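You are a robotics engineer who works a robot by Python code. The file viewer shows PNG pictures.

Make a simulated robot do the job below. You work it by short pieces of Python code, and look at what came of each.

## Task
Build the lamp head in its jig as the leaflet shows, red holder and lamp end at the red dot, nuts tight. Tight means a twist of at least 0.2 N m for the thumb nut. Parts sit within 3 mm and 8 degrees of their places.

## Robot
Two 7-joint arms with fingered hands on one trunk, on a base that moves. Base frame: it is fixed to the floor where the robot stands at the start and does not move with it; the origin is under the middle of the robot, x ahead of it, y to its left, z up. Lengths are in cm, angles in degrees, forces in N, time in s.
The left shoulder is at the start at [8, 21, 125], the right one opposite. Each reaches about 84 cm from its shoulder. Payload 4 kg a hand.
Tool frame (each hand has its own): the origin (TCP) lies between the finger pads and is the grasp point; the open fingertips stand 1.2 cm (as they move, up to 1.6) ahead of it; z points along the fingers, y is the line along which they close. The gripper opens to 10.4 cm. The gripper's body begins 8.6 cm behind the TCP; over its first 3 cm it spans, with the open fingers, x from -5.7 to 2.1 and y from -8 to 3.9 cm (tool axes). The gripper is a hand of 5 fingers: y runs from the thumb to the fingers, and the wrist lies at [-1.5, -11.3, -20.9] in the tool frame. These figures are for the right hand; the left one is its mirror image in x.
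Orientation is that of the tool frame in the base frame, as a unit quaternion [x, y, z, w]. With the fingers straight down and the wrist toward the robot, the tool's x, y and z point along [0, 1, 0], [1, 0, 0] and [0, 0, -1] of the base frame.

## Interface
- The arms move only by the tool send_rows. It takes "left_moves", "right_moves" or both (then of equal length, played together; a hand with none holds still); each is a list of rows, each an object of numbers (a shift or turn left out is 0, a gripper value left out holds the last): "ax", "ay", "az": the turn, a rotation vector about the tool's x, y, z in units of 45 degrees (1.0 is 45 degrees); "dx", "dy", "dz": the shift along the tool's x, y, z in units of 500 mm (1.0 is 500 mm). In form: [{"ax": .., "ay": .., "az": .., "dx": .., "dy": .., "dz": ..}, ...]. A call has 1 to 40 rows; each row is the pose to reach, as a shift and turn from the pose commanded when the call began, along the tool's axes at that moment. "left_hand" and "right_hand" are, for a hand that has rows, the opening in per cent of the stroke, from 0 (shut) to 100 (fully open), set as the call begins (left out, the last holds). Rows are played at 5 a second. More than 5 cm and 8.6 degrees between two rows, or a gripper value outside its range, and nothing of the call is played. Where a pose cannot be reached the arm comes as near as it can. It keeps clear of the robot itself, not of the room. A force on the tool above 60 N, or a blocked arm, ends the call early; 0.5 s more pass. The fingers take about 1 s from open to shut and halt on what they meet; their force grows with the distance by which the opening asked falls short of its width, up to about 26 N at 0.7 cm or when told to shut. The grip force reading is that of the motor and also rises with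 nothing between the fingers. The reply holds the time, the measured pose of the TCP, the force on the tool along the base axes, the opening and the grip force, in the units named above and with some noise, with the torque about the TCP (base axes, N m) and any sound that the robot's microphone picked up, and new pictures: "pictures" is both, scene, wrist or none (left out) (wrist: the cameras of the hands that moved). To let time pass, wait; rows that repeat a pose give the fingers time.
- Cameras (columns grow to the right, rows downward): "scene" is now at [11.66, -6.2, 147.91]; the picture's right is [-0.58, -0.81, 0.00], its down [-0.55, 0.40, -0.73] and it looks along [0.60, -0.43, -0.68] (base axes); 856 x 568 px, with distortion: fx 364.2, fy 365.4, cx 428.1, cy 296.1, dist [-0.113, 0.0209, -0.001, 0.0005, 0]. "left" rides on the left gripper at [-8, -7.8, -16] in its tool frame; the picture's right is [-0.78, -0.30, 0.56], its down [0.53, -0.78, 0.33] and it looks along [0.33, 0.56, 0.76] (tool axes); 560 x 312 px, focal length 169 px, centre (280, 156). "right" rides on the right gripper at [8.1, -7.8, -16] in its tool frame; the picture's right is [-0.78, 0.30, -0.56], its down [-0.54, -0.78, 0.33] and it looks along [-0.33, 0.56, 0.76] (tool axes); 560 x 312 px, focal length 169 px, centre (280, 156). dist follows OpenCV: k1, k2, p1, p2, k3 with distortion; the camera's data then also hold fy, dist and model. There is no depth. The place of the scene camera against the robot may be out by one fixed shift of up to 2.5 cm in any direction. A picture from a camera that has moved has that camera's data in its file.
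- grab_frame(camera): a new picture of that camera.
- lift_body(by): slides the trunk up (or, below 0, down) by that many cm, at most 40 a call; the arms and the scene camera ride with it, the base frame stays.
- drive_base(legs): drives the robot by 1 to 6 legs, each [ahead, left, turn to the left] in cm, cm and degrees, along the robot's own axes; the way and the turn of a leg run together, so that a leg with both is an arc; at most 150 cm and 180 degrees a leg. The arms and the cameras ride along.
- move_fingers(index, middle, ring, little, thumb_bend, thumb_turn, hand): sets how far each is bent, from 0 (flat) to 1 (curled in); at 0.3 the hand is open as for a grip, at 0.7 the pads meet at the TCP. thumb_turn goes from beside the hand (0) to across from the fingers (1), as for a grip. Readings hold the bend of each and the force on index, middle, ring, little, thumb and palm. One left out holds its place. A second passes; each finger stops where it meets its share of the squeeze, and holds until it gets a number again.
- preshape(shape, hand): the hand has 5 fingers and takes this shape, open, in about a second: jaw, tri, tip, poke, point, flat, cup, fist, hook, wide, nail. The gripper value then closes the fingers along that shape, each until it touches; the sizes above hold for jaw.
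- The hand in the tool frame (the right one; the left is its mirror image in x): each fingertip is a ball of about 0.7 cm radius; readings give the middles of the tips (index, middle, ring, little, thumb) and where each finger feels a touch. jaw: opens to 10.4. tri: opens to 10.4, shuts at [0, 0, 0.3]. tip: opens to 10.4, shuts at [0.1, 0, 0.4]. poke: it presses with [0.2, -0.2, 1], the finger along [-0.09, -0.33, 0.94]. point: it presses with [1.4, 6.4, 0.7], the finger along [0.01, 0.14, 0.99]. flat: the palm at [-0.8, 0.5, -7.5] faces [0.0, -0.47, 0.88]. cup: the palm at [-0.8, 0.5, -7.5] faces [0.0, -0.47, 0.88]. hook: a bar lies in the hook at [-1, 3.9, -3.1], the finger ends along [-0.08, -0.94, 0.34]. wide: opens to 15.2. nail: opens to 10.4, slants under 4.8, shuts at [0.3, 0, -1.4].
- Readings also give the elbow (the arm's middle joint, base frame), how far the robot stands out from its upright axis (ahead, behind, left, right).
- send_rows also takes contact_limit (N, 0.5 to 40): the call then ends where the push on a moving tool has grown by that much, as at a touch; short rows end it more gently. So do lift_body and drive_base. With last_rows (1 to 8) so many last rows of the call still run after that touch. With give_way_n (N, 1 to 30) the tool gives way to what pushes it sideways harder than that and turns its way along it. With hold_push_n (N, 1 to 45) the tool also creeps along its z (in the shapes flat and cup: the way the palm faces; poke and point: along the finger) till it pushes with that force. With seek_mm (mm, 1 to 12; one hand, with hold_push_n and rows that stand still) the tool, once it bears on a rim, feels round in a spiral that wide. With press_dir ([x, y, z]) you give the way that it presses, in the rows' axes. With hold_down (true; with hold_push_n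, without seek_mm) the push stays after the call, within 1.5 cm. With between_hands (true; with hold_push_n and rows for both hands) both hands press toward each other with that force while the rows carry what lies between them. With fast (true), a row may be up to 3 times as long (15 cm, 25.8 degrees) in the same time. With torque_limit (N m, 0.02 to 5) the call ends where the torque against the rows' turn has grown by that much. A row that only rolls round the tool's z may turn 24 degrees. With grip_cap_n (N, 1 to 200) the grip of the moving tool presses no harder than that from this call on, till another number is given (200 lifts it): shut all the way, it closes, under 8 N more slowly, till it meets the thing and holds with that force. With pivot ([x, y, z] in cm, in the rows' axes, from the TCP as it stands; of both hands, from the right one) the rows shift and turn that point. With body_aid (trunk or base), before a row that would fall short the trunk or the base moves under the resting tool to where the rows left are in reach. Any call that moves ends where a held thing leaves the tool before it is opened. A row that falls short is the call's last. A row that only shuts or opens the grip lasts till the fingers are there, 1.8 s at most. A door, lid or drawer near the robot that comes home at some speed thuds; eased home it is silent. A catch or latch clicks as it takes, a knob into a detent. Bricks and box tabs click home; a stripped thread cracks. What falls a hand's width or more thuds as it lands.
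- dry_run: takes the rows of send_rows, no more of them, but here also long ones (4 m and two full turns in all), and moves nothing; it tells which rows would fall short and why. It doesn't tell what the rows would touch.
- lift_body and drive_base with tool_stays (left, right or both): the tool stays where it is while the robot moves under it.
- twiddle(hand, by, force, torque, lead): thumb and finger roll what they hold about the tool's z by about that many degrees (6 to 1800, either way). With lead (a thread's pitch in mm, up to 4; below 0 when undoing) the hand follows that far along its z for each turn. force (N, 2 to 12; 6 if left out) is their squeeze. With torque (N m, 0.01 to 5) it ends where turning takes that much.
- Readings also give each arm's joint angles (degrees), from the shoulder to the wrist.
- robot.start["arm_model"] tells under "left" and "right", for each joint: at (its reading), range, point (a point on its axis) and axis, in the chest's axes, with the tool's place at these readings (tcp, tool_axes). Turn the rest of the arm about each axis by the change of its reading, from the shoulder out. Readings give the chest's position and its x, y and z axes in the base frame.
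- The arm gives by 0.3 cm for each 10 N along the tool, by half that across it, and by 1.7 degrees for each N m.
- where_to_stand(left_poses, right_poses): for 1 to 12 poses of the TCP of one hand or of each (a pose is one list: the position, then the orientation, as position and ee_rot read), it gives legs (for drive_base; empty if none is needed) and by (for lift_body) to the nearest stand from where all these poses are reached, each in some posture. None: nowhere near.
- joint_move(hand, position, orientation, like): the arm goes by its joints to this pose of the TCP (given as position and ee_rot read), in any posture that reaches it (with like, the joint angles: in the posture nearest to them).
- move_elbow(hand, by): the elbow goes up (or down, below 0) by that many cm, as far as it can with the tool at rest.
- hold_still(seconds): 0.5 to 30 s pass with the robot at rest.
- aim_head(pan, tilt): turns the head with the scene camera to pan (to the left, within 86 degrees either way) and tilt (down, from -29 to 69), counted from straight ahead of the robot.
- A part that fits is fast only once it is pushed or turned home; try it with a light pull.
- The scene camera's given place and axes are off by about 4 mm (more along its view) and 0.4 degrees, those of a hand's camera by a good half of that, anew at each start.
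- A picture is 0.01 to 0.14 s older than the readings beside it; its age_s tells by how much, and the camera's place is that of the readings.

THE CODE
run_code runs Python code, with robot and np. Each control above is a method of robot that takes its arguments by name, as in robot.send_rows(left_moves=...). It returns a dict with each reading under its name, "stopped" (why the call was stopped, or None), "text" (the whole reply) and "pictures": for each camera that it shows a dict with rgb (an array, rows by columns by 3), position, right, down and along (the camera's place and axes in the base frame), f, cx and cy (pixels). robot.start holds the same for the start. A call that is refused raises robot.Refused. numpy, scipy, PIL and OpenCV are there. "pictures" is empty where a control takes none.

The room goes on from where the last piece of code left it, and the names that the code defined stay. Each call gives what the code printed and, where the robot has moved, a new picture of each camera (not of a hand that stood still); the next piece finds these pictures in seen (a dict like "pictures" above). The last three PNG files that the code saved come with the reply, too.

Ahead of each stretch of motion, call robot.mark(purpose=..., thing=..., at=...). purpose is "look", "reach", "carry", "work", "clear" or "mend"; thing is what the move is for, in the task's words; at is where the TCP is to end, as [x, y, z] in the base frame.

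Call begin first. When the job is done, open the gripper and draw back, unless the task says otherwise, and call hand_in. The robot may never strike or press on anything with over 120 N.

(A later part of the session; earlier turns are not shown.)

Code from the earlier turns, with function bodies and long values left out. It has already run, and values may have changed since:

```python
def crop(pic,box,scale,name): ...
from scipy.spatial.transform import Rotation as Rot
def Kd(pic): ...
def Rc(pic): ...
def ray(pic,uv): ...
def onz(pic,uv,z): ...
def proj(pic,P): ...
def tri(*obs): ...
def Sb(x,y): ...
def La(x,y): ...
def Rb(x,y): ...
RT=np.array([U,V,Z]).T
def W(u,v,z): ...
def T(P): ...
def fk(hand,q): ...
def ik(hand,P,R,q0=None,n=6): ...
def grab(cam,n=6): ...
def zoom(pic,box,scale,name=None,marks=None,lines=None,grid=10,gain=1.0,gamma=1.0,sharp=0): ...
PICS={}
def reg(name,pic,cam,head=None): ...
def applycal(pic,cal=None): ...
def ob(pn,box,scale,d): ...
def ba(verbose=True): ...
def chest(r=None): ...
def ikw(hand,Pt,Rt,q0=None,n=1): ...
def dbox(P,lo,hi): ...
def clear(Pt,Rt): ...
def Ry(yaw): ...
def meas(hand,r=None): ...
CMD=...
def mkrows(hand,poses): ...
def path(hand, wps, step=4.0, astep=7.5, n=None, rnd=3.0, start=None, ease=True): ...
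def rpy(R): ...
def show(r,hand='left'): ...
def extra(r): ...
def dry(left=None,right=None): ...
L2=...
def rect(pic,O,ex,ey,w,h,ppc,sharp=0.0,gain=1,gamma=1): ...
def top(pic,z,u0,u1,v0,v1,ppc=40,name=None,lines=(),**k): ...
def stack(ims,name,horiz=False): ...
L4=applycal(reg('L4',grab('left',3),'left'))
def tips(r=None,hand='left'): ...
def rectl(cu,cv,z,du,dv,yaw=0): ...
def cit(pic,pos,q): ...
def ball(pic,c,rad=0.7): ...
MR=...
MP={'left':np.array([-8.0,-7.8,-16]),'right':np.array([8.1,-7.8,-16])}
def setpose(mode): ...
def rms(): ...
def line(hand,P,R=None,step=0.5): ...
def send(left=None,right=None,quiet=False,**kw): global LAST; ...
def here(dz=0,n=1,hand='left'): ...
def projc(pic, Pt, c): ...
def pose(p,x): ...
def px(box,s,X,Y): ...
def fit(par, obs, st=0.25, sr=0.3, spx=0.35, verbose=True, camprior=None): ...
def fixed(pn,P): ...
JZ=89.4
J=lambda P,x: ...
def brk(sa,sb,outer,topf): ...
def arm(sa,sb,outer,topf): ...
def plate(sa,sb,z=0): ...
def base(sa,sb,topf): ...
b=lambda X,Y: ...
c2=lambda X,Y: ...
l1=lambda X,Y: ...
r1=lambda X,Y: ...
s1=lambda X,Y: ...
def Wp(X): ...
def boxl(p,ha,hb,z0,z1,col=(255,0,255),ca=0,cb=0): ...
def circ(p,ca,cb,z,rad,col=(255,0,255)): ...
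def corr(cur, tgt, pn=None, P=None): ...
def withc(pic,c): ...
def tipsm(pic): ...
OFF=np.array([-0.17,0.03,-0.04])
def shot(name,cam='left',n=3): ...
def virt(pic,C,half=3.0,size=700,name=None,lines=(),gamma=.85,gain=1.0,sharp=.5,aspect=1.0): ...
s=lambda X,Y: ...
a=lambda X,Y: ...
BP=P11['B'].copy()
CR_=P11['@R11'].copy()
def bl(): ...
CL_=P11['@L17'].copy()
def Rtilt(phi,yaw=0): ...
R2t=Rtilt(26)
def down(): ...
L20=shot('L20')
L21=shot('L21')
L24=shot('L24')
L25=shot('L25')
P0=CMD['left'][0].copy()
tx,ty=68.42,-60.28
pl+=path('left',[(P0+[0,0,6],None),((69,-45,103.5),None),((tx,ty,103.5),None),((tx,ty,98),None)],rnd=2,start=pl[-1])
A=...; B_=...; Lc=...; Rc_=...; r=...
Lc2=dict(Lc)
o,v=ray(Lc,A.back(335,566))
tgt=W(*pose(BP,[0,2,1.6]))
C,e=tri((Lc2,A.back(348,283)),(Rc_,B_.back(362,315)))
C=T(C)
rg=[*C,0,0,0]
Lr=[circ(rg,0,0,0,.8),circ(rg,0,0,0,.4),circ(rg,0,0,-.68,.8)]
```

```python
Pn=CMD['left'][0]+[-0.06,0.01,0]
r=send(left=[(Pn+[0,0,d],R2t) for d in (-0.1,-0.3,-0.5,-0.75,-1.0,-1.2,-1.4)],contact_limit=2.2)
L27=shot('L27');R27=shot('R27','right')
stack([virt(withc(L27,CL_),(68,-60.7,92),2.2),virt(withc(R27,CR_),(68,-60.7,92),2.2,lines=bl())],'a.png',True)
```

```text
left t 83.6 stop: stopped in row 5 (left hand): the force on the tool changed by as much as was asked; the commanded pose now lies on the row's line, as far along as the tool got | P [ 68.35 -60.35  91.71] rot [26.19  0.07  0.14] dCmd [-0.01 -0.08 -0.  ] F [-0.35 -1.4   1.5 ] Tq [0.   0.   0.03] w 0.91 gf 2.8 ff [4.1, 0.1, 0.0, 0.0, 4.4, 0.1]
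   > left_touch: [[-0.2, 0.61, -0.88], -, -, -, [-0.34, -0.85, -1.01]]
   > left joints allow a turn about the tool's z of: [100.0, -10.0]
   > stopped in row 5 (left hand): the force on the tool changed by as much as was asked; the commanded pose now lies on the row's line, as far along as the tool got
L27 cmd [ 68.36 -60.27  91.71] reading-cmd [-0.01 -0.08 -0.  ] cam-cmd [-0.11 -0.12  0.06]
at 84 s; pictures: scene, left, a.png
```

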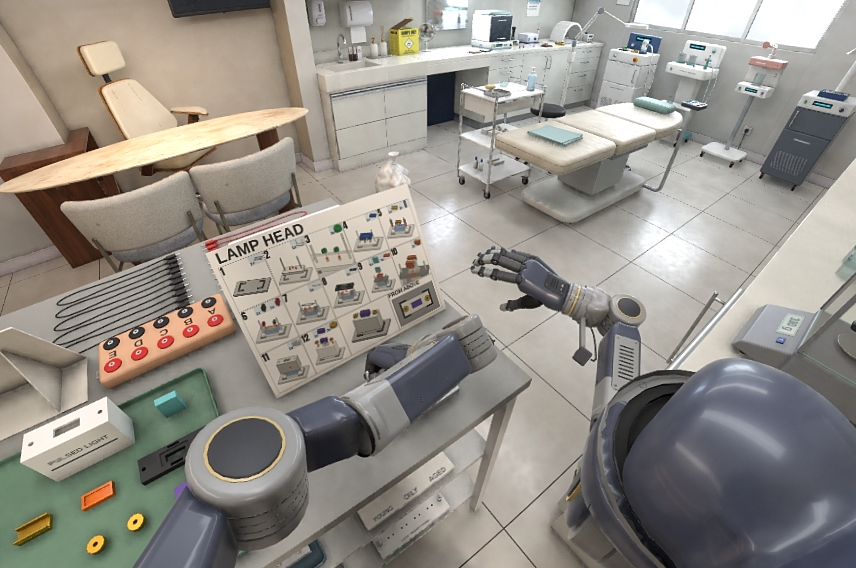

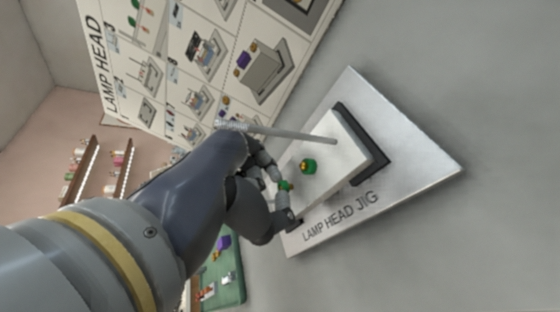

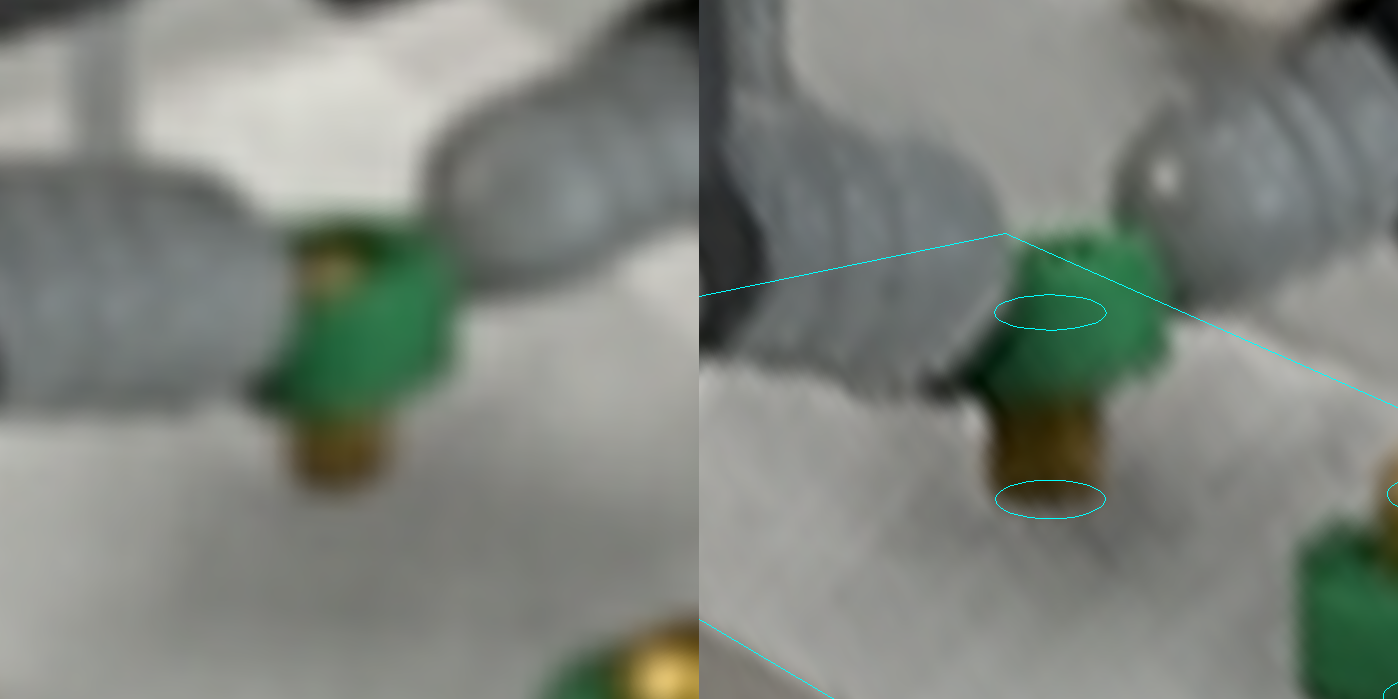

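```python
robot.mark(purpose='clear',thing='second green ring',at=list(W(68.4,-60.3,103.5)))
r=send(left=here(0,3),left_hand=25)
R28=shot('R28','right');L28=shot('L28')
stack([virt(withc(L28,CL_),(68,-60.7,92),2.2),virt(withc(R28,CR_),(68,-60.7,92),2.2,lines=bl())],'a.png',True)
stack([top(L2,90.45,76,84.5,5,16.5,70),top(L4,90.45,76,84.5,5,16.5,70),],'b.png',True)
stack([virt(PICS['L7'],(80.3,9,89.5),4.5),virt(PICS['R0'],(80.3,10.5,89.5),5.5)],'c.png',True)
```

```text
left t 85.2 stop: None | P [ 68.38 -60.32  91.71] rot [26.19  0.07  0.14] dCmd [ 0.02 -0.05 -0.  ] F [-0.28 -0.1   0.2 ] Tq [-0.02 -0.01 -0.01] w 2.54 gf 0.0 ff [0.0, 0.1, 0.0, 0.0, 0.0, 0.0]
   > left_mean force: [-0.21, 0.0, 0.0]
   > right_mean force: [0.17, 0.01, -0.02]
   > left joints allow a turn about the tool's z of: [100.0, -10.0]
L28 cmd [ 68.36 -60.27  91.71] reading-cmd [ 0.02 -0.05 -0.  ] cam-cmd [-0.1  -0.09  0.06]
at 85 s; pictures: scene, left, a.png, b.png, c.png
```

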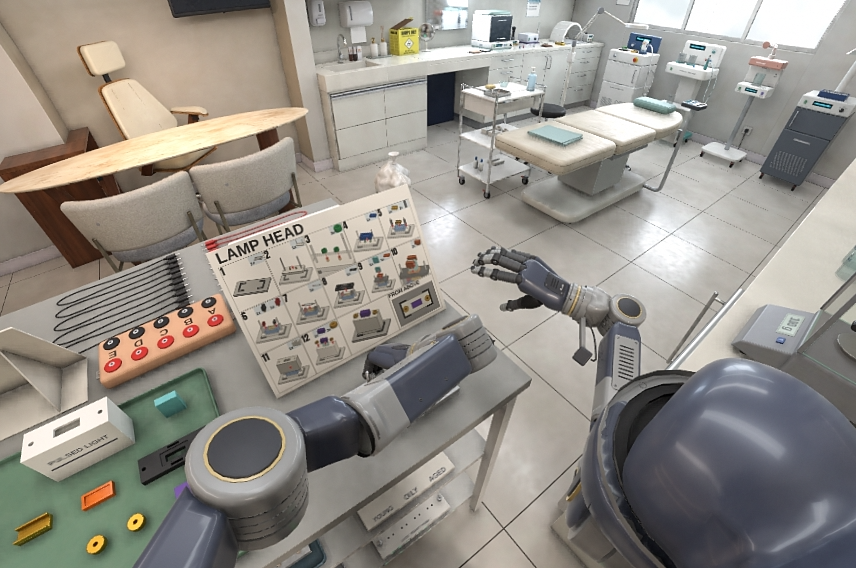

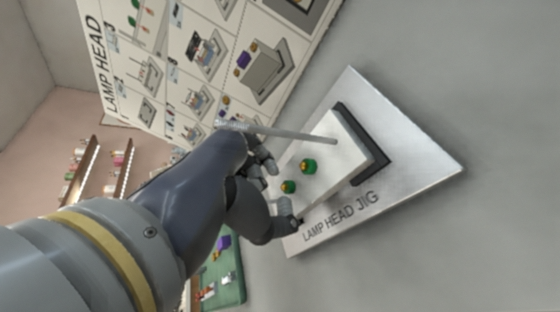

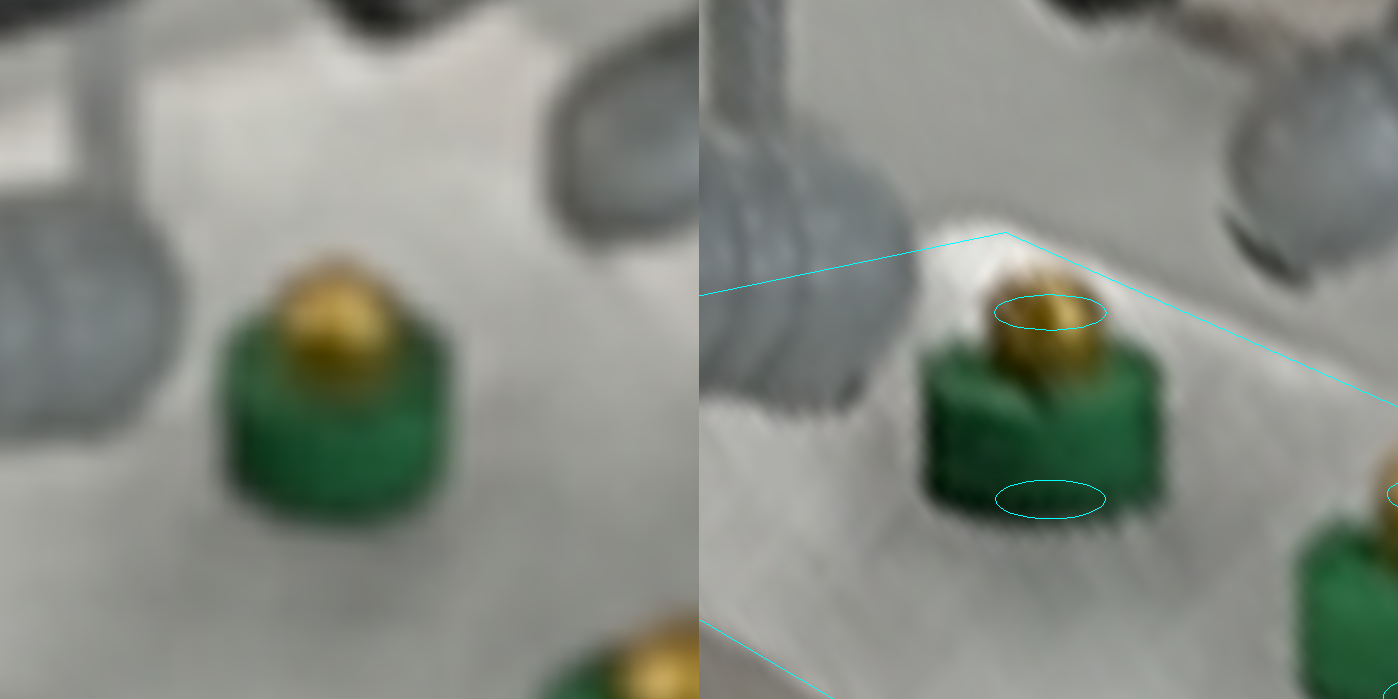

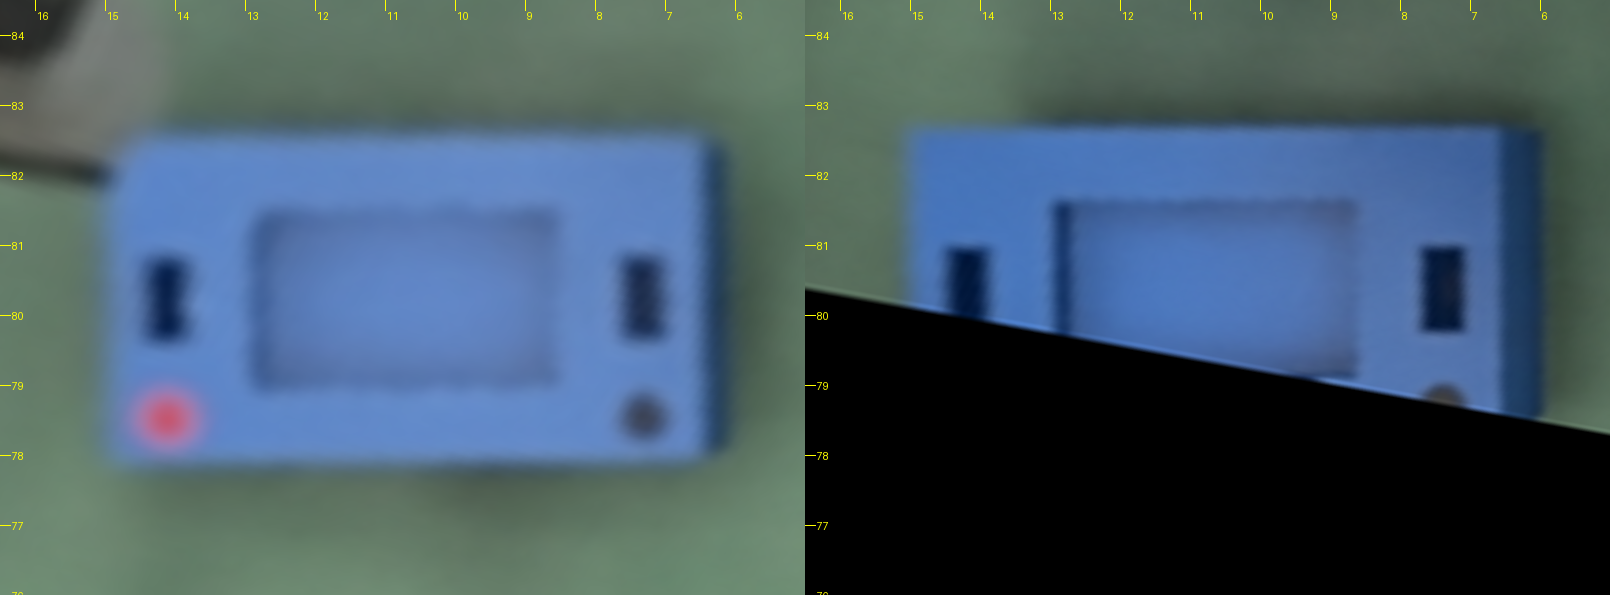

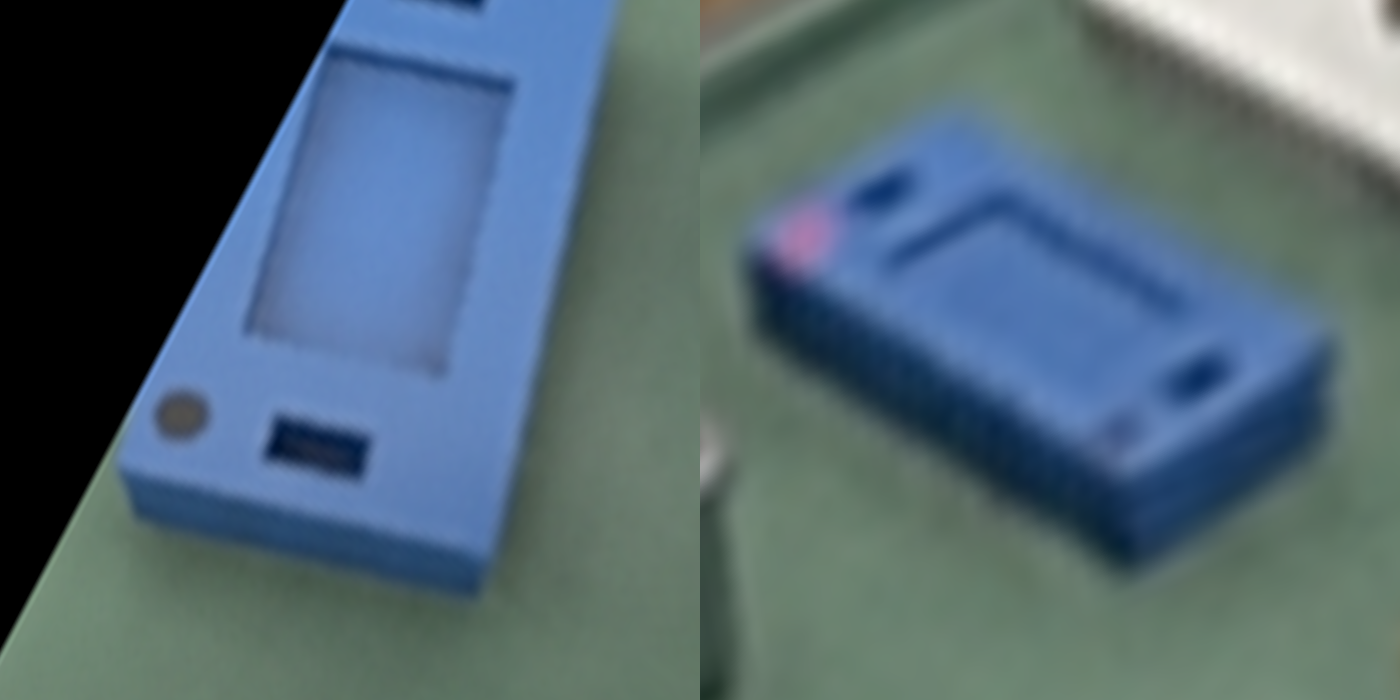

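```python
robot.mark(purpose='reach',thing='blue block',at=list(W(80.45,10.05,90.2)))
P0=CMD['left'][0].copy()
pl=path('left',[((P0[0],P0[1],103.5),None),((70,-45,103.5),None),((80.45,6,100),Ry(0)),((80.45,10.05,96),None)],rnd=2)
r=send(left=pl)
assert not r['stopped']
r=robot.preshape(shape='tri',hand='left');LAST=r
r=send(left=path('left',[((80.45,10.05,92.3),None)],step=1.2),left_hand=62);print(r['left_fingertips'])
L29=shot('L29')
top(L29,90.45,75,85,3,17,80,'a.png',lines=[[T(q) for q in rectl(80.28,10.77,0,4.6,8.4)]])
zoom(L29,(300,100,560,312),5,'b.png')
```

```text
left t 90.9 stop: None | P [80.39 10.07 96.26] rot [ 0.19 -0.13 -0.25] dCmd [-0.06  0.02  0.26] F [ 0.77 -0.68 -0.1 ] Tq [ 0.02  0.01 -0.01] w 2.56 gf 0.1 ff [0.0, 0.0, 0.0, 0.0, 0.0, 0.1]
   > left joints allow a turn about the tool's z of: [50.0, -130.0]
left t 93.5 stop: None | P [80.48 10.   92.49] rot [ 0.19 -0.13 -0.25] dCmd [ 0.03 -0.05  0.19] F [-0.1   0.28 -0.4 ] Tq [-0.05  0.    0.03] w 6.44 gf 0.0 ff [0.0, 0.0, 0.0, 0.0, 0.0, 0.1]
   > left joints allow a turn about the tool's z of: [50.0, -120.0]
[[-0.83, 3.92, 0.41], [0.89, 3.94, 0.42], [2.51, -0.78, -5.5], [3.65, -0.83, -6.17], [-0.05, -4.0, 0.31]]
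L29 cmd [80.45 10.05 92.3 ] reading-cmd [ 0.03 -0.05  0.19] cam-cmd [-0.09 -0.15  0.26]
at 94 s; pictures: scene, left, a.png, b.png
```

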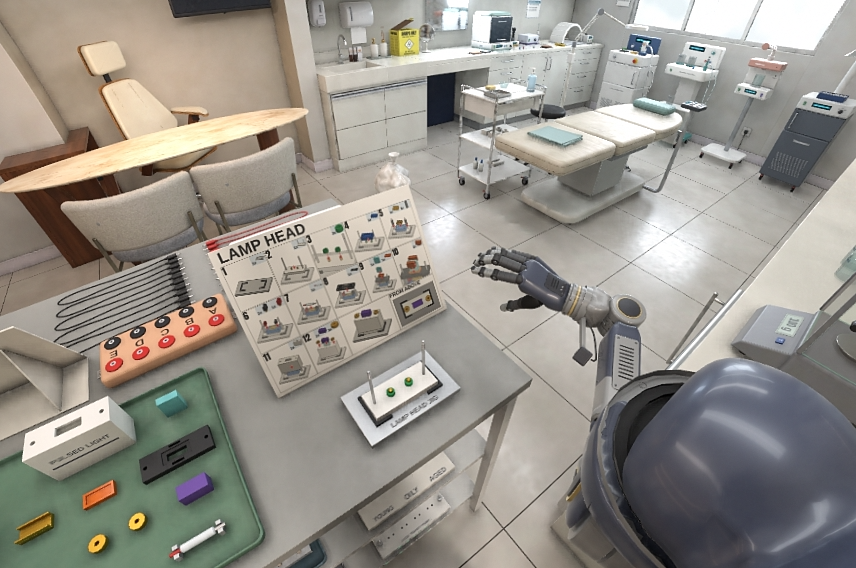

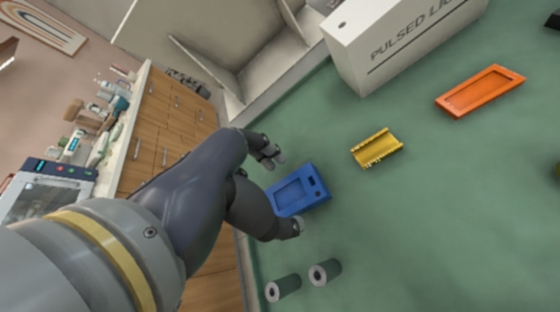

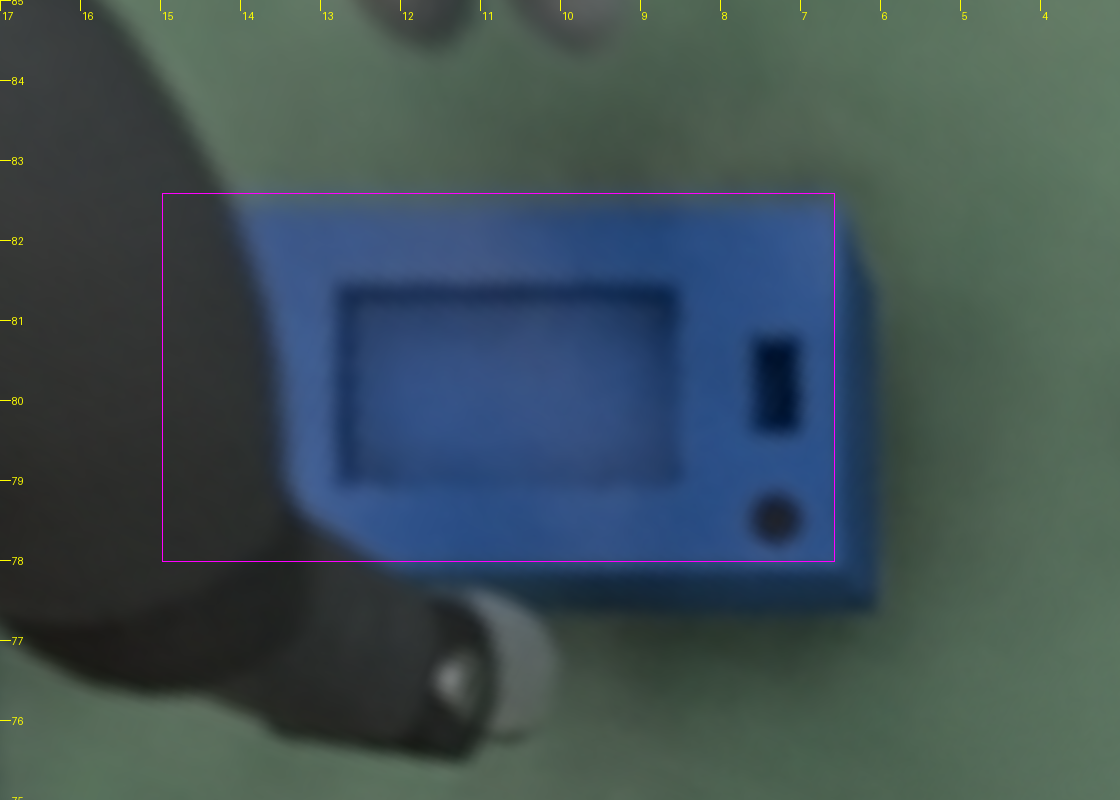

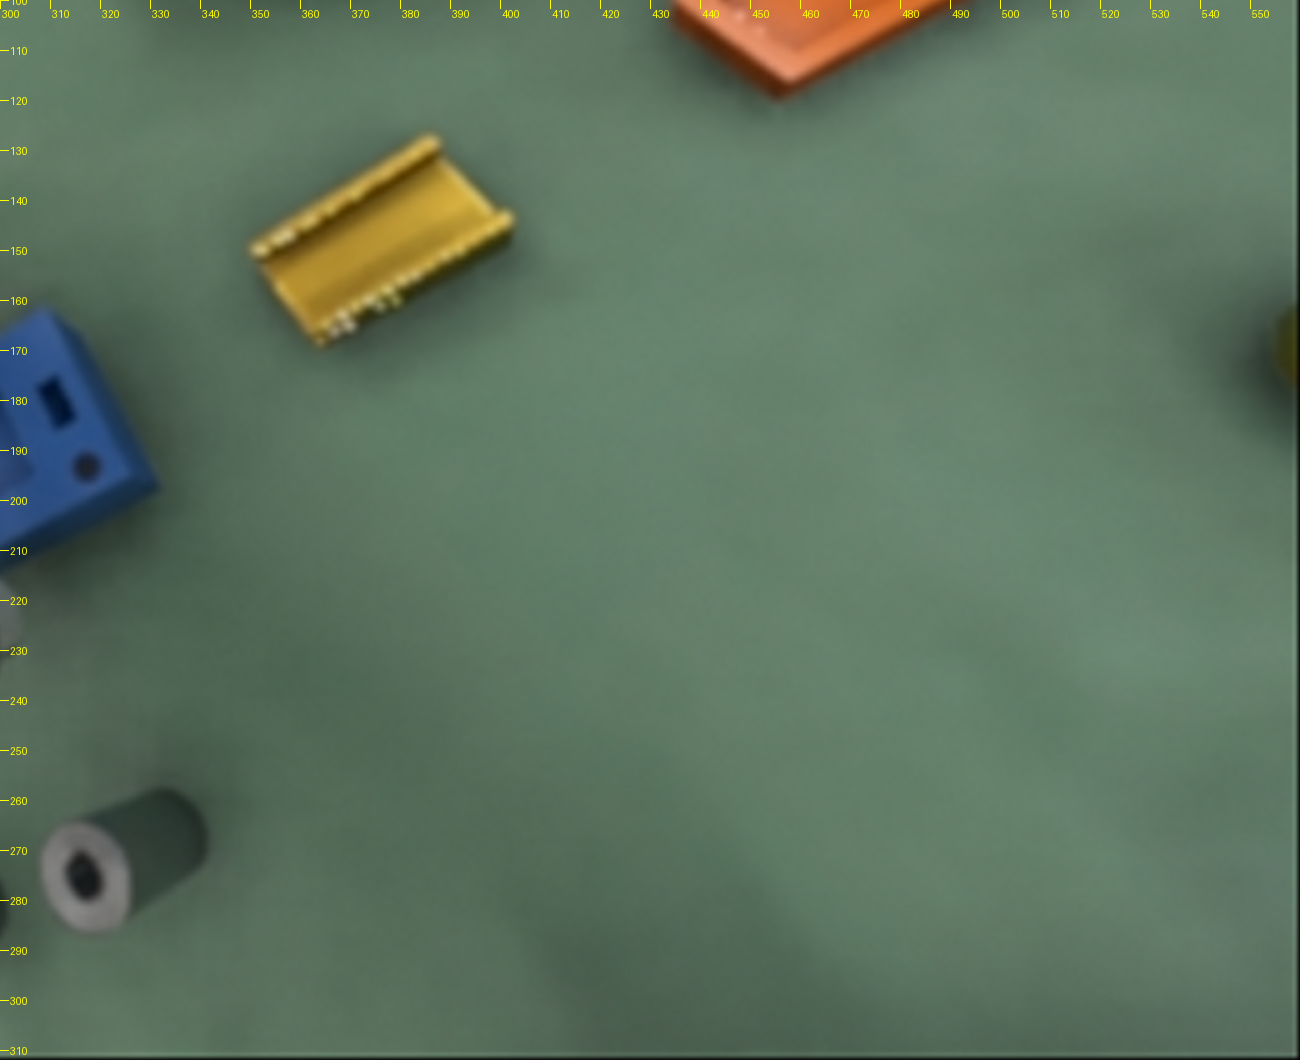

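```python
def shot(name,cam='left',n=3,k=0.6):
    global OFF
    pic=reg(name,grab(cam,n),cam,-20.5)
    if cam!='scene':
        pic['given']=pic['raw']['position'].copy();pic['tcp']=np.array(LAST[cam+'_position'],float)
        pic['Rt']=Rc(pic['raw'])@MR[cam].T;m=pic['Rt']@MP[cam];pic['cmd']=CMD[cam][0].copy()
        e1,e2=T(pic['tcp']),T(pic['given']-m);est=(e1+e2)/2
        if cam=='left':
            OFF=(1-k)*OFF+k*(est-pic['cmd']);est=pic['cmd']+OFF
            print(name,'cmd',pic['cmd'],'reading-cmd',e1-pic['cmd'],'cam-cmd',e2-pic['cmd'],'OFF',OFF)
        pic['tcpm']=est;pic['raw']['position']=RT@est+m
        pic['tips']=np.array(LAST[cam+'_fingertips'])
    return applycal(pic)
OFF=np.array([-0.05,-0.05,0.2])
r=send(left=path('left',[((80.32,10.08,90.0),None)],step=1.0))
r=send(left=here(0,3),left_hand=0,grip_cap_n=16);print(r['left_fingertips'])
L30=shot('L30')
robot.mark(purpose='carry',thing='blue block',at=list(W(68.2,-63.5,93.3)))
P0=CMD['left'][0].copy()
pl=[(P0+[0,0,d],Ry(0)) for d in(0.6,1.8)]
pl+=path('left',[((79.5,9,98),None),((69,-42,104.5),None),((68.15,-63.45,104.5),None),((68.15,-63.45,95.0),None)],rnd=2,start=pl[-1])
r=send(left=pl)
L31=shot('L31');R31=shot('R31','right')
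zoom(L31,(225,110,375,255),8,'a.png');zoom(R31,(0,40,190,215),6,'b.png')
```

```text
left t 94.6 stop: None | P [80.26 10.08 90.18] rot [ 0.25 -0.04 -0.25] dCmd [-0.06 -0.    0.18] F [ 0.   0.  -0.3] Tq [-0.02 -0.02 -0.01] w 6.45 gf 0.0 ff [0.1, 0.0, 0.0, 0.1, 0.0, 0.1]
   > left joints allow a turn about the tool's z of: [50.0, -120.0]
left t 96.7 stop: None | P [80.3  10.05 90.17] rot [ 0.19 -0.13 -0.25] dCmd [-0.02 -0.03  0.17] F [0.15 0.16 0.7 ] Tq [-0.02 -0.01  0.02] w 4.05 gf 16.2 ff [7.3, 6.7, 0.1, 0.1, 14.1, 0.0]
   > left_mean force: [0.0, -0.02, -0.2]
   > left_touch: [[-0.97, 2.23, 0.39], [0.83, 2.14, 0.5], -, -, [-0.03, -2.48, 0.3]]
   > right_mean force: [0.09, -0.19, 0.05]
   > left joints allow a turn about the tool's z of: [50.0, -120.0]
[[-0.89, 2.63, 0.44], [0.9, 2.65, 0.43], [2.42, -0.63, -6.37], [3.5, -0.72, -6.85], [-0.06, -2.85, 0.34]]
L30 cmd [80.32 10.08 90.  ] reading-cmd [-0.02 -0.03  0.17] cam-cmd [-0.   -0.28  0.16] OFF [-0.03 -0.11  0.18]
left t 102.9 stop: None | P [ 68.23 -63.58  95.19] rot [ 0.25 -0.04 -0.25] dCmd [ 0.08 -0.13  0.19] F [ 0.16 -0.15 -2.  ] Tq [0. 0. 0.] w 3.96 gf 15.7 ff [7.2, 6.6, 0.0, 0.0, 13.7, 0.0]
   > left_touch: [[-0.87, 2.16, 0.41], [0.91, 2.2, 0.39], -, -, [0.07, -2.38, 0.3]]
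   > left joints allow a turn about the tool's z of: [130.0, -40.0]
L31 cmd [ 68.15 -63.45  95.  ] reading-cmd [ 0.08 -0.13  0.19] cam-cmd [ 0.03 -0.11  0.11] OFF [ 0.02 -0.12  0.16]
at 103 s; pictures: scene, left, a.png, b.png
```

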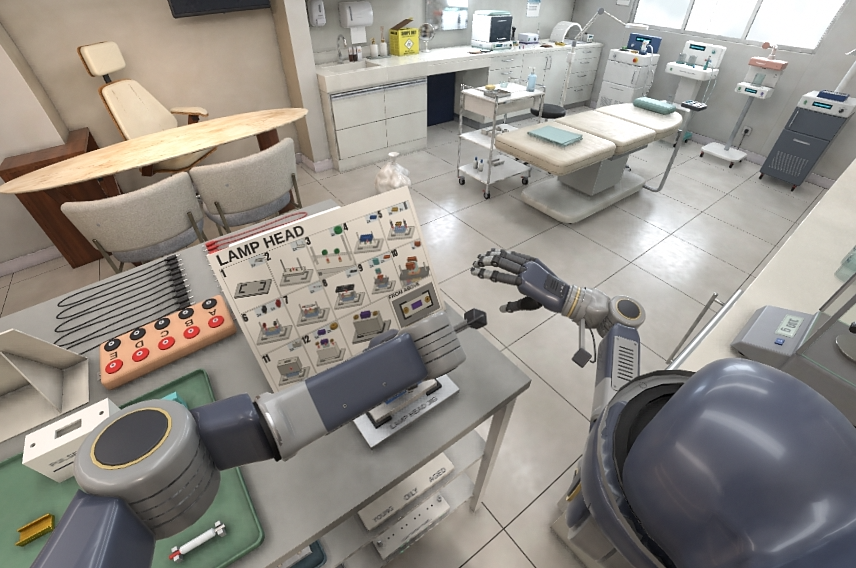

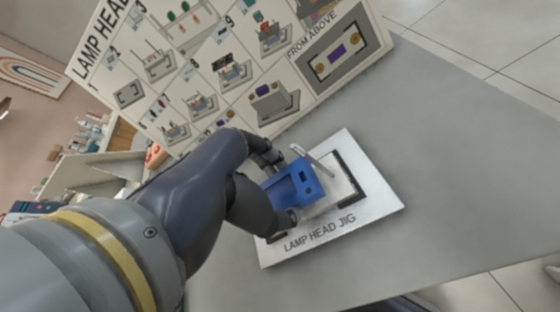

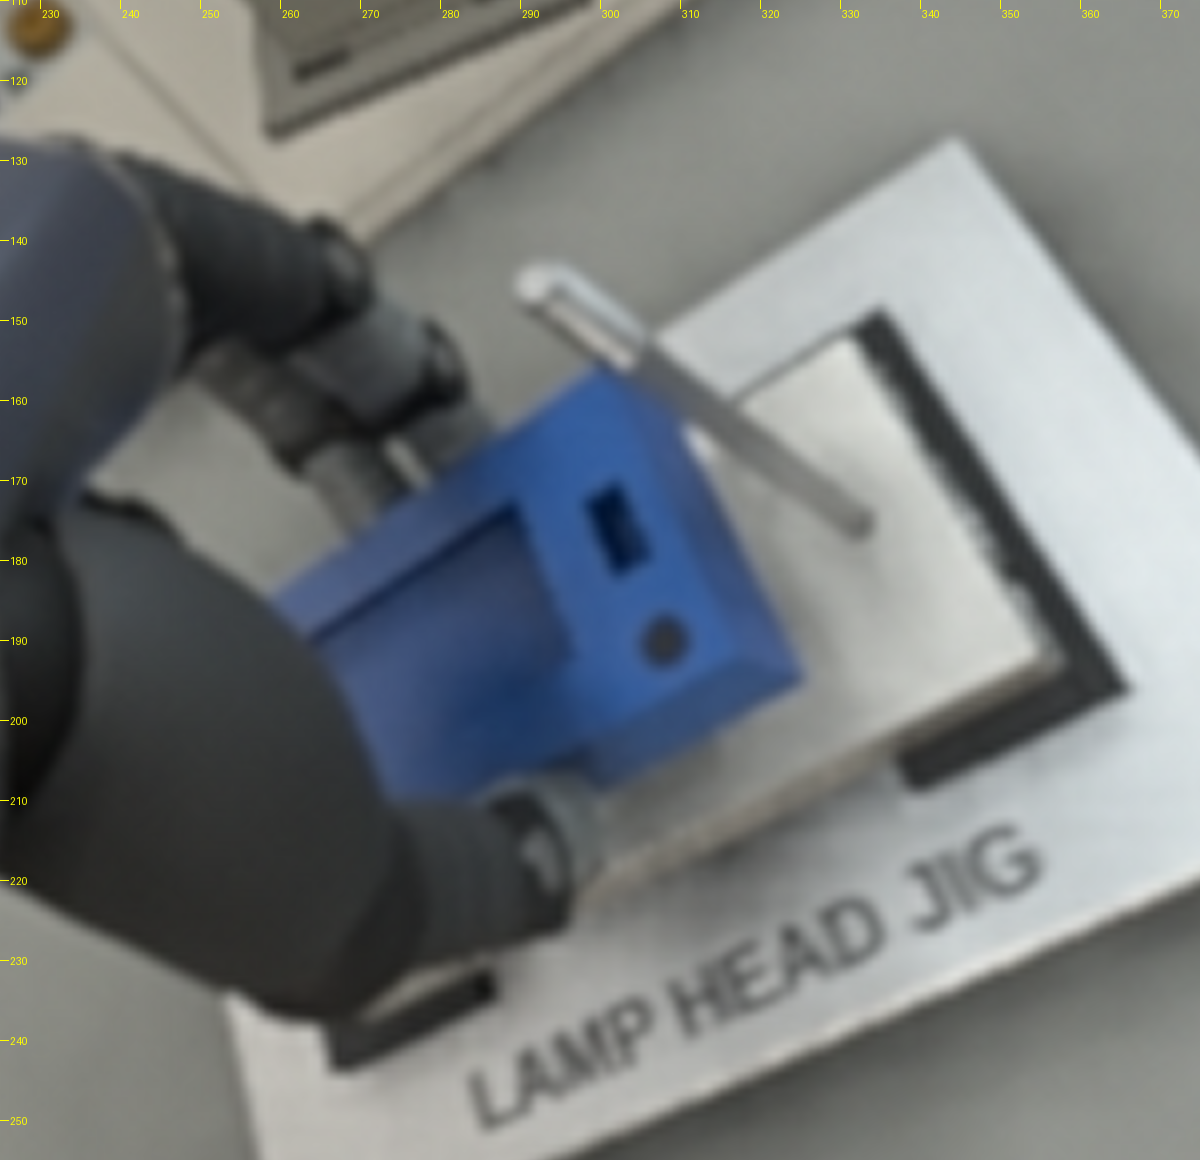

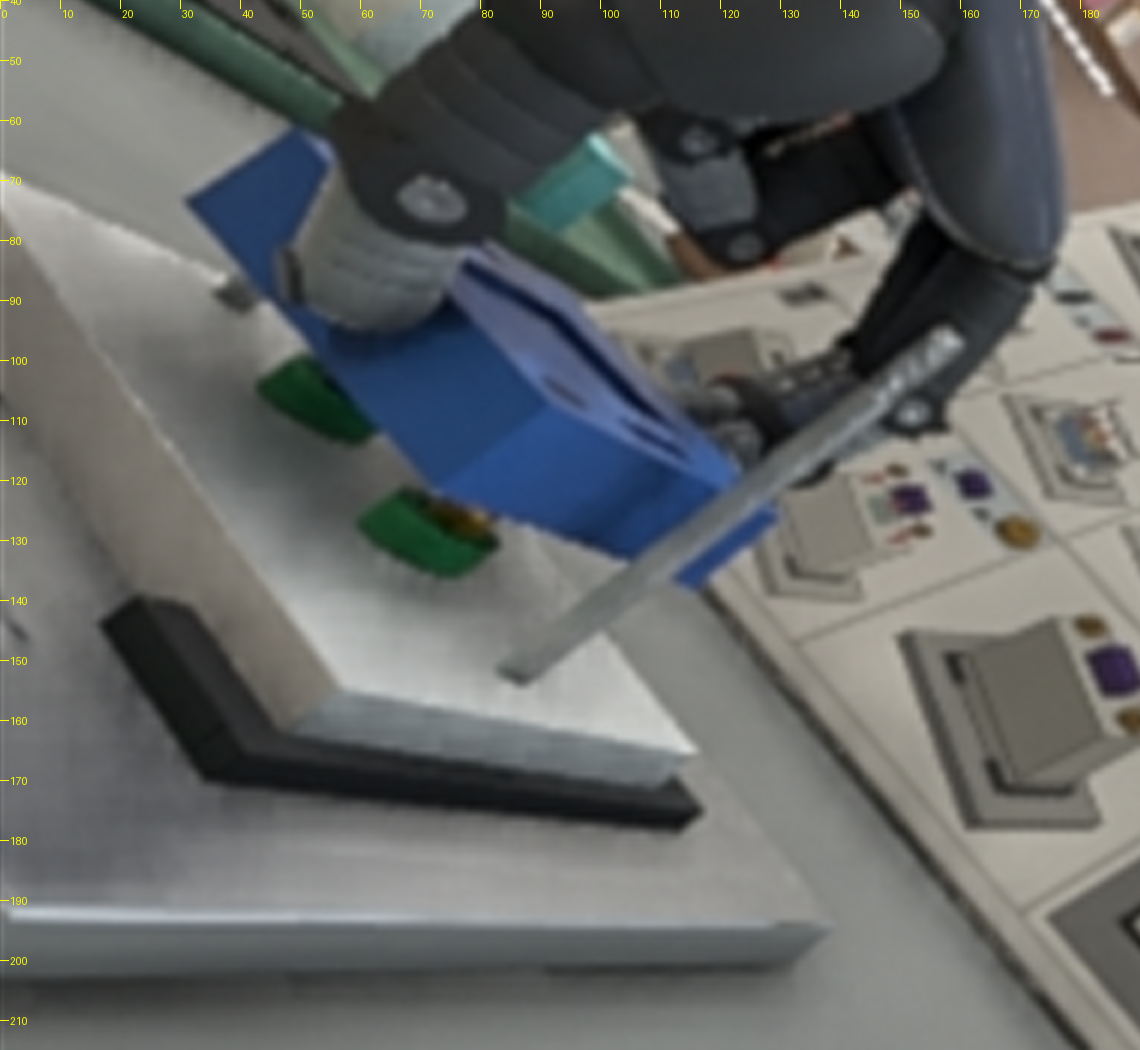

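```python
JP=[68,-62.7,JZ,0,0,0.34]
FE={'pBR':pose(JP,[6,-10,0]),'pFL':pose(JP,[-6,10,0]),'kBR':pose(JP,[3.56,-7.45,.66]),'kFR':pose(JP,[-3.56,-7.45,.66]),'kFR0':pose(JP,[-3.56,-7.45,0]),'kBR0':pose(JP,[3.56,-7.45,0]),'kArm0':pose(JP,[-3.56,-4.07,0]),
'bBR':pose(BP,[2.9,-6.8,1.6]),'bFR':pose(BP,[-2.9,-6.8,1.6]),'bFL':pose(BP,[-2.9,6.8,1.6]),'rR0':pose(BP,[0,-5.5,1.6]),'rR1':pose(BP,[0,-5.5,11.39]),'rL0':pose(BP,[0,5.5,1.6]),'rL1':pose(BP,[0,5.5,11.39])}
def refs(pn,box,s_,d): return [(pn,(lambda P,k=k:FE[k]),px(box,s_,*q)) for k,q in d.items()]
def feats(pn,box,s_,key,L): return [(pn,(lambda P,x=x:pose(P[key],x(P) if callable(x) else x)),px(box,s_,*q)) for x,q in L]
o=refs('L31',(225,110),8,{'pBR':(955,133),'kBR':(882,305),'kFR':(1134,690),'bBR':(852,336),'bFR':(1043,650),'rR0':(857,523),'rR1':(532,287)})
o+=refs('R31',(0,40),6,{'kFR0':(207,779),'kBR':(704,811),'kBR0':(681,832),'kArm0':(98,624),'bFR':(341,688),'bBR':(699,751),'rR0':(516,675),'rR1':(953,337),'rL0':(234,298)})
K_=lambda sa,sb,t:(lambda P:[sa*P['a'],sb*P['b'],t*P['h']])
o+=feats('L31',(225,110),8,'K',[(K_(-1,-1,1),(740,655)),(K_(-1,-1,0),(806,680)),(K_(1,-1,1),(603,367)),(lambda P:[-1.7,-3.4,P['h']],(663,641)),(lambda P:[0,-3.4,P['h']],(618,529)),(lambda P:[1.25,-2.18,P['h']],(516,500)),(lambda P:[-1.25,-2.18,P['h']],(576,660))])
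o+=feats('R31',(0,40),6,'K',[(K_(-1,1,0),(184,202)),(K_(-1,1,1),(294,128)),(K_(-1,-1,0),(437,487)),(K_(-1,-1,1),(552,402)),(K_(1,-1,0),(693,591)),(K_(1,-1,1),(779,514)),(lambda P:[-1.7,-3.4,P['h']],(565,391)),(lambda P:[0,-3.4,P['h']],(657,436))])
P31=fit({'K':([68,-62.7,93.4,0,0,0],[1,1,1,5,5,5]),'a':(2.3,.05),'b':(4.2,.05),'h':(2,.2)},o)
CL_=P31['@L31'].copy();CR_=P31['@R31'].copy()
```

```text
K [ 67.87 -62.81  93.09  -3.23   1.15  -0.31] +- [0.03 0.03 0.03 0.29 0.41 0.25]
a 2.28 +- 0.02
b 4.19 +- 0.02
h 2.17 +- 0.03
@L31 [-0.14  0.04  0.    0.25 -0.2   0.15] +- [0.07 0.07 0.06 0.18 0.17 0.2 ]
@R31 [ 0.15  0.15 -0.03 -0.42 -0.03  0.05] +- [0.06 0.07 0.09 0.16 0.16 0.13]
res [('L31', 0.2), ('L31', 0.2), ('L31', 0.7), ('L31', 0.2), ('L31', 0.6), ('L31', 0.6), ('L31', 0.3), ('R31', 0.3), ('R31', 0.5), ('R31', 0.0), ('R31', 0.3), ('R31', 0.5), ('R31', 0.2), ('R31', 0.6), ('R31', 0.1), ('R31', 0.4), ('L31', 0.5), ('L31', 0.3), ('L31', 0.1), ('L31', 0.3), ('L31', 0.2), ('L31', 0.1), ('L31', 0.2), ('R31', 0.1), ('R31', 0.2), ('R31', 0.2), ('R31', 0.2), ('R31', 0.5), ('R31', 0.3), ('R31', 0.3), ('R31', 0.5)]
at 103 s; pictures: none, as the robot has not moved
```

```python
def corr(cur,tgt,pn=None,P=None):
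    Pm=PICS[pn]['tcpm']+P['@'+pn][:3]
    dR=Rot.from_rotvec(tgt[3:],degrees=True).as_matrix()@Rot.from_rotvec(cur[3:],degrees=True).as_matrix().T
    new=np.array(tgt[:3])+dR@(Pm-np.array(cur[:3]))
    return CMD['left'][0]+new-Pm,dR@CMD['left'][1]
Pn,Rn=corr(P31['K'],[68,-62.71,91.0,0,0,-.11],'L31',P31);print(Pn,rpy(Rn))
r=send(left=[(Pn+[0,0,d],Rn) for d in (1.9,1.7,1.5,1.3,1.05,0.8,0.55,0.3,0.05,-0.2,-0.45)],contact_limit=4)
L32=shot('L32');R32=shot('R32','right')
print('bottom approx',91+CMD['left'][0][2]-Pn[2])
KP=[68,-62.71,91.0,0,0,-.11]
zoom(withc(R32,CR_),(0,40,190,215),6,'b.png',lines=boxl(KP,2.28,4.19,0,2.17))
```

```text
[ 68.24 -63.46  92.87] [ 3.23 -1.16  0.2 ]
left t 105.8 stop: stopped in row 11 (left hand): the force on the tool changed by as much as was asked; the commanded pose now lies on the row's line, as far along as the tool got | P [ 68.2  -63.63  93.08] rot [ 3.31 -1.07  0.23] dCmd [-0.04 -0.17 -0.  ] F [ 0.22  0.29 -0.5 ] Tq [-0.03 -0.03  0.  ] w 3.87 gf 15.5 ff [7.8, 7.2, 0.1, 0.1, 15.1, 0.1]
   > left_touch: [[-0.98, 2.2, 0.39], [0.8, 2.31, 0.35], -, -, [-0.02, -2.26, 0.24]]
   > left joints allow a turn about the tool's z of: [120.0, -40.0]
   > stopped in row 11 (left hand): the force on the tool changed by as much as was asked; the commanded pose now lies on the row's line, as far along as the tool got
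L32 cmd [ 68.24 -63.46  93.08] reading-cmd [-0.04 -0.17 -0.  ] cam-cmd [-0.04 -0.28 -0.17] OFF [-0.01 -0.18  0.01]
bottom approx 91.20982857069343
at 106 s; pictures: scene, left, b.png
```

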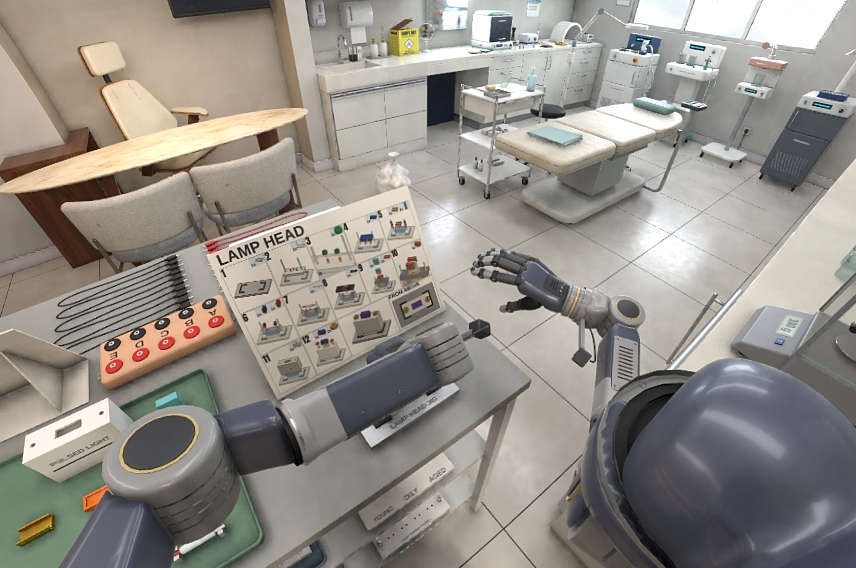

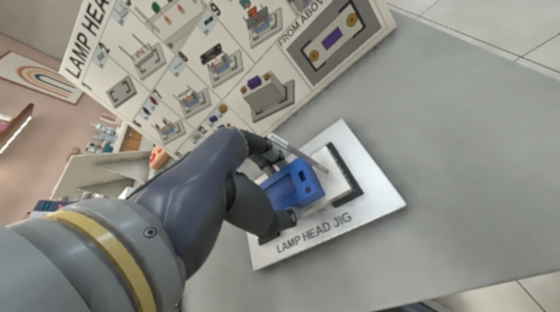

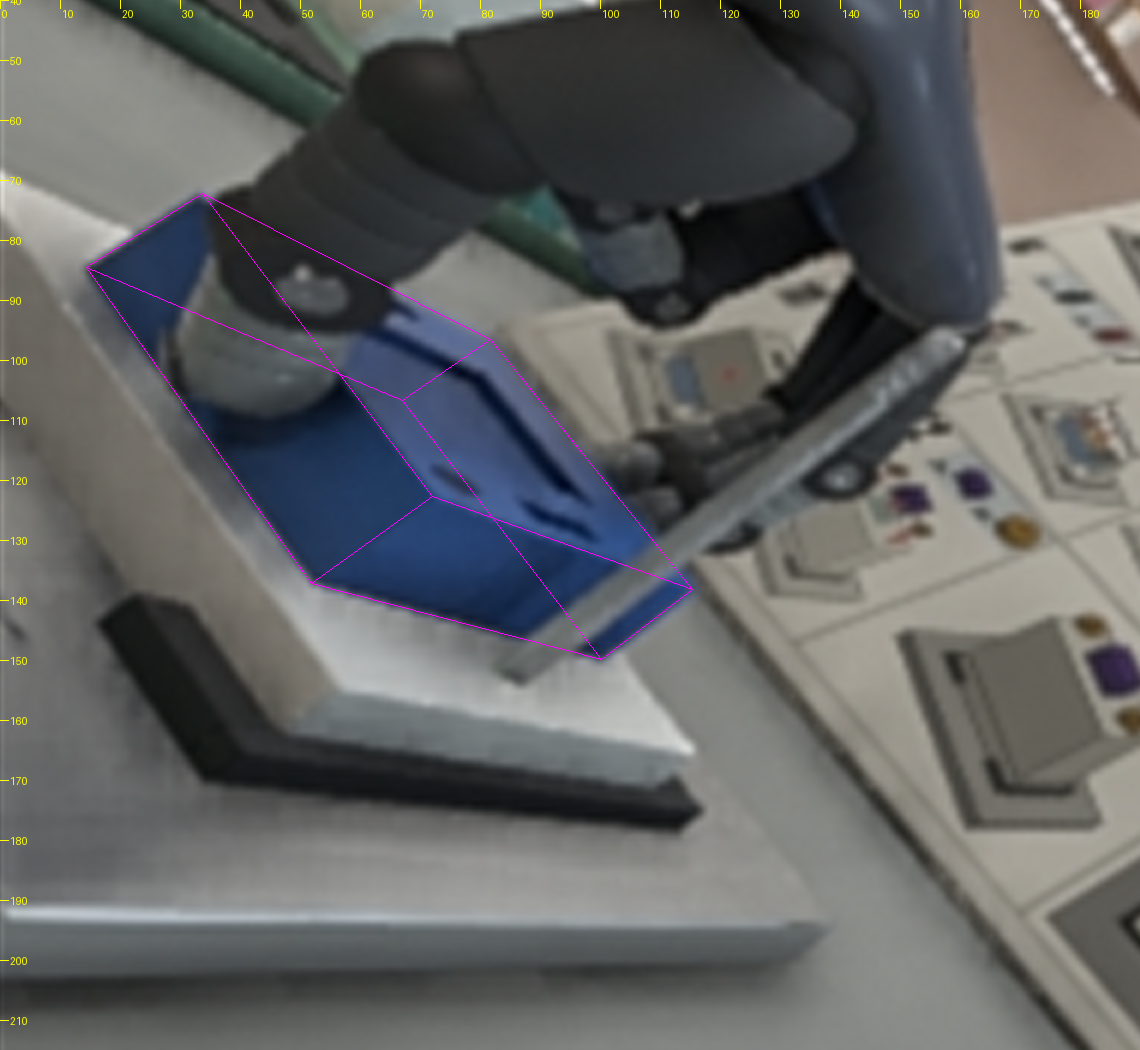

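```python
robot.mark(purpose='work',thing='blue block',at=list(W(*CMD['left'][0])))
r=send(left=here(0,4),hold_push_n=7,press_dir=down())
robot.mark(purpose='clear',thing='blue block',at=list(W(68.2,-63.5,103.5)))
r=send(left=here(0.1,3),left_hand=58)
L33=shot('L33');R33=shot('R33','right')
stack([virt(PICS[n],(80.3,-0.7,89.2),3,460) for n in('L6','L30','L19')],'a.png',True)
stack([virt(PICS[n],(80.3,-0.7,89.2),3,460) for n in('L16','L25','S2')],'b.png',True)
zoom(withc(R33,CR_),(0,40,190,215),6,'c.png',lines=boxl(KP,2.28,4.19,0,2.17))
```

```text
left t 106.8 stop: None | P [ 68.23 -63.66  92.88] rot [ 3.18 -1.26  0.23] dCmd [-0.01 -0.19  0.  ] F [-2.09  1.38  4.7 ] Tq [0.04 0.01 0.  ] w 3.87 gf 16.2 ff [7.5, 7.1, 0.0, 0.0, 16.2, 0.0]
   > left_mean force: [-0.74, 0.9, 3.13]
   > left_touch: [[-1.01, 2.17, 0.4], [0.92, 2.28, 0.37], -, -, [-0.03, -2.43, 0.3]]
   > right_mean force: [0.06, -0.1, 0.3]
   > left joints allow a turn about the tool's z of: [120.0, -40.0]
left t 107.9 stop: None | P [ 68.26 -63.52  92.64] rot [ 3.31 -1.07  0.39] dCmd [ 0.02 -0.06 -0.34] F [-0.26  0.44 -0.4 ] Tq [-0.02  0.   -0.04] w 5.83 gf 0.1 ff [0.0, 0.1, 0.0, 0.0, 0.0, 0.0]
   > left_mean force: [-0.28, -0.05, 0.8]
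   > right_mean force: [-0.11, -0.28, -0.02]
   > left joints allow a turn about the tool's z of: [120.0, -40.0]
L33 cmd [ 68.24 -63.46  92.98] reading-cmd [ 0.02 -0.06 -0.34] cam-cmd [-0.   -0.2  -0.23] OFF [-0.   -0.15 -0.17]
at 108 s; pictures: scene, left, a.png, b.png, c.png
```

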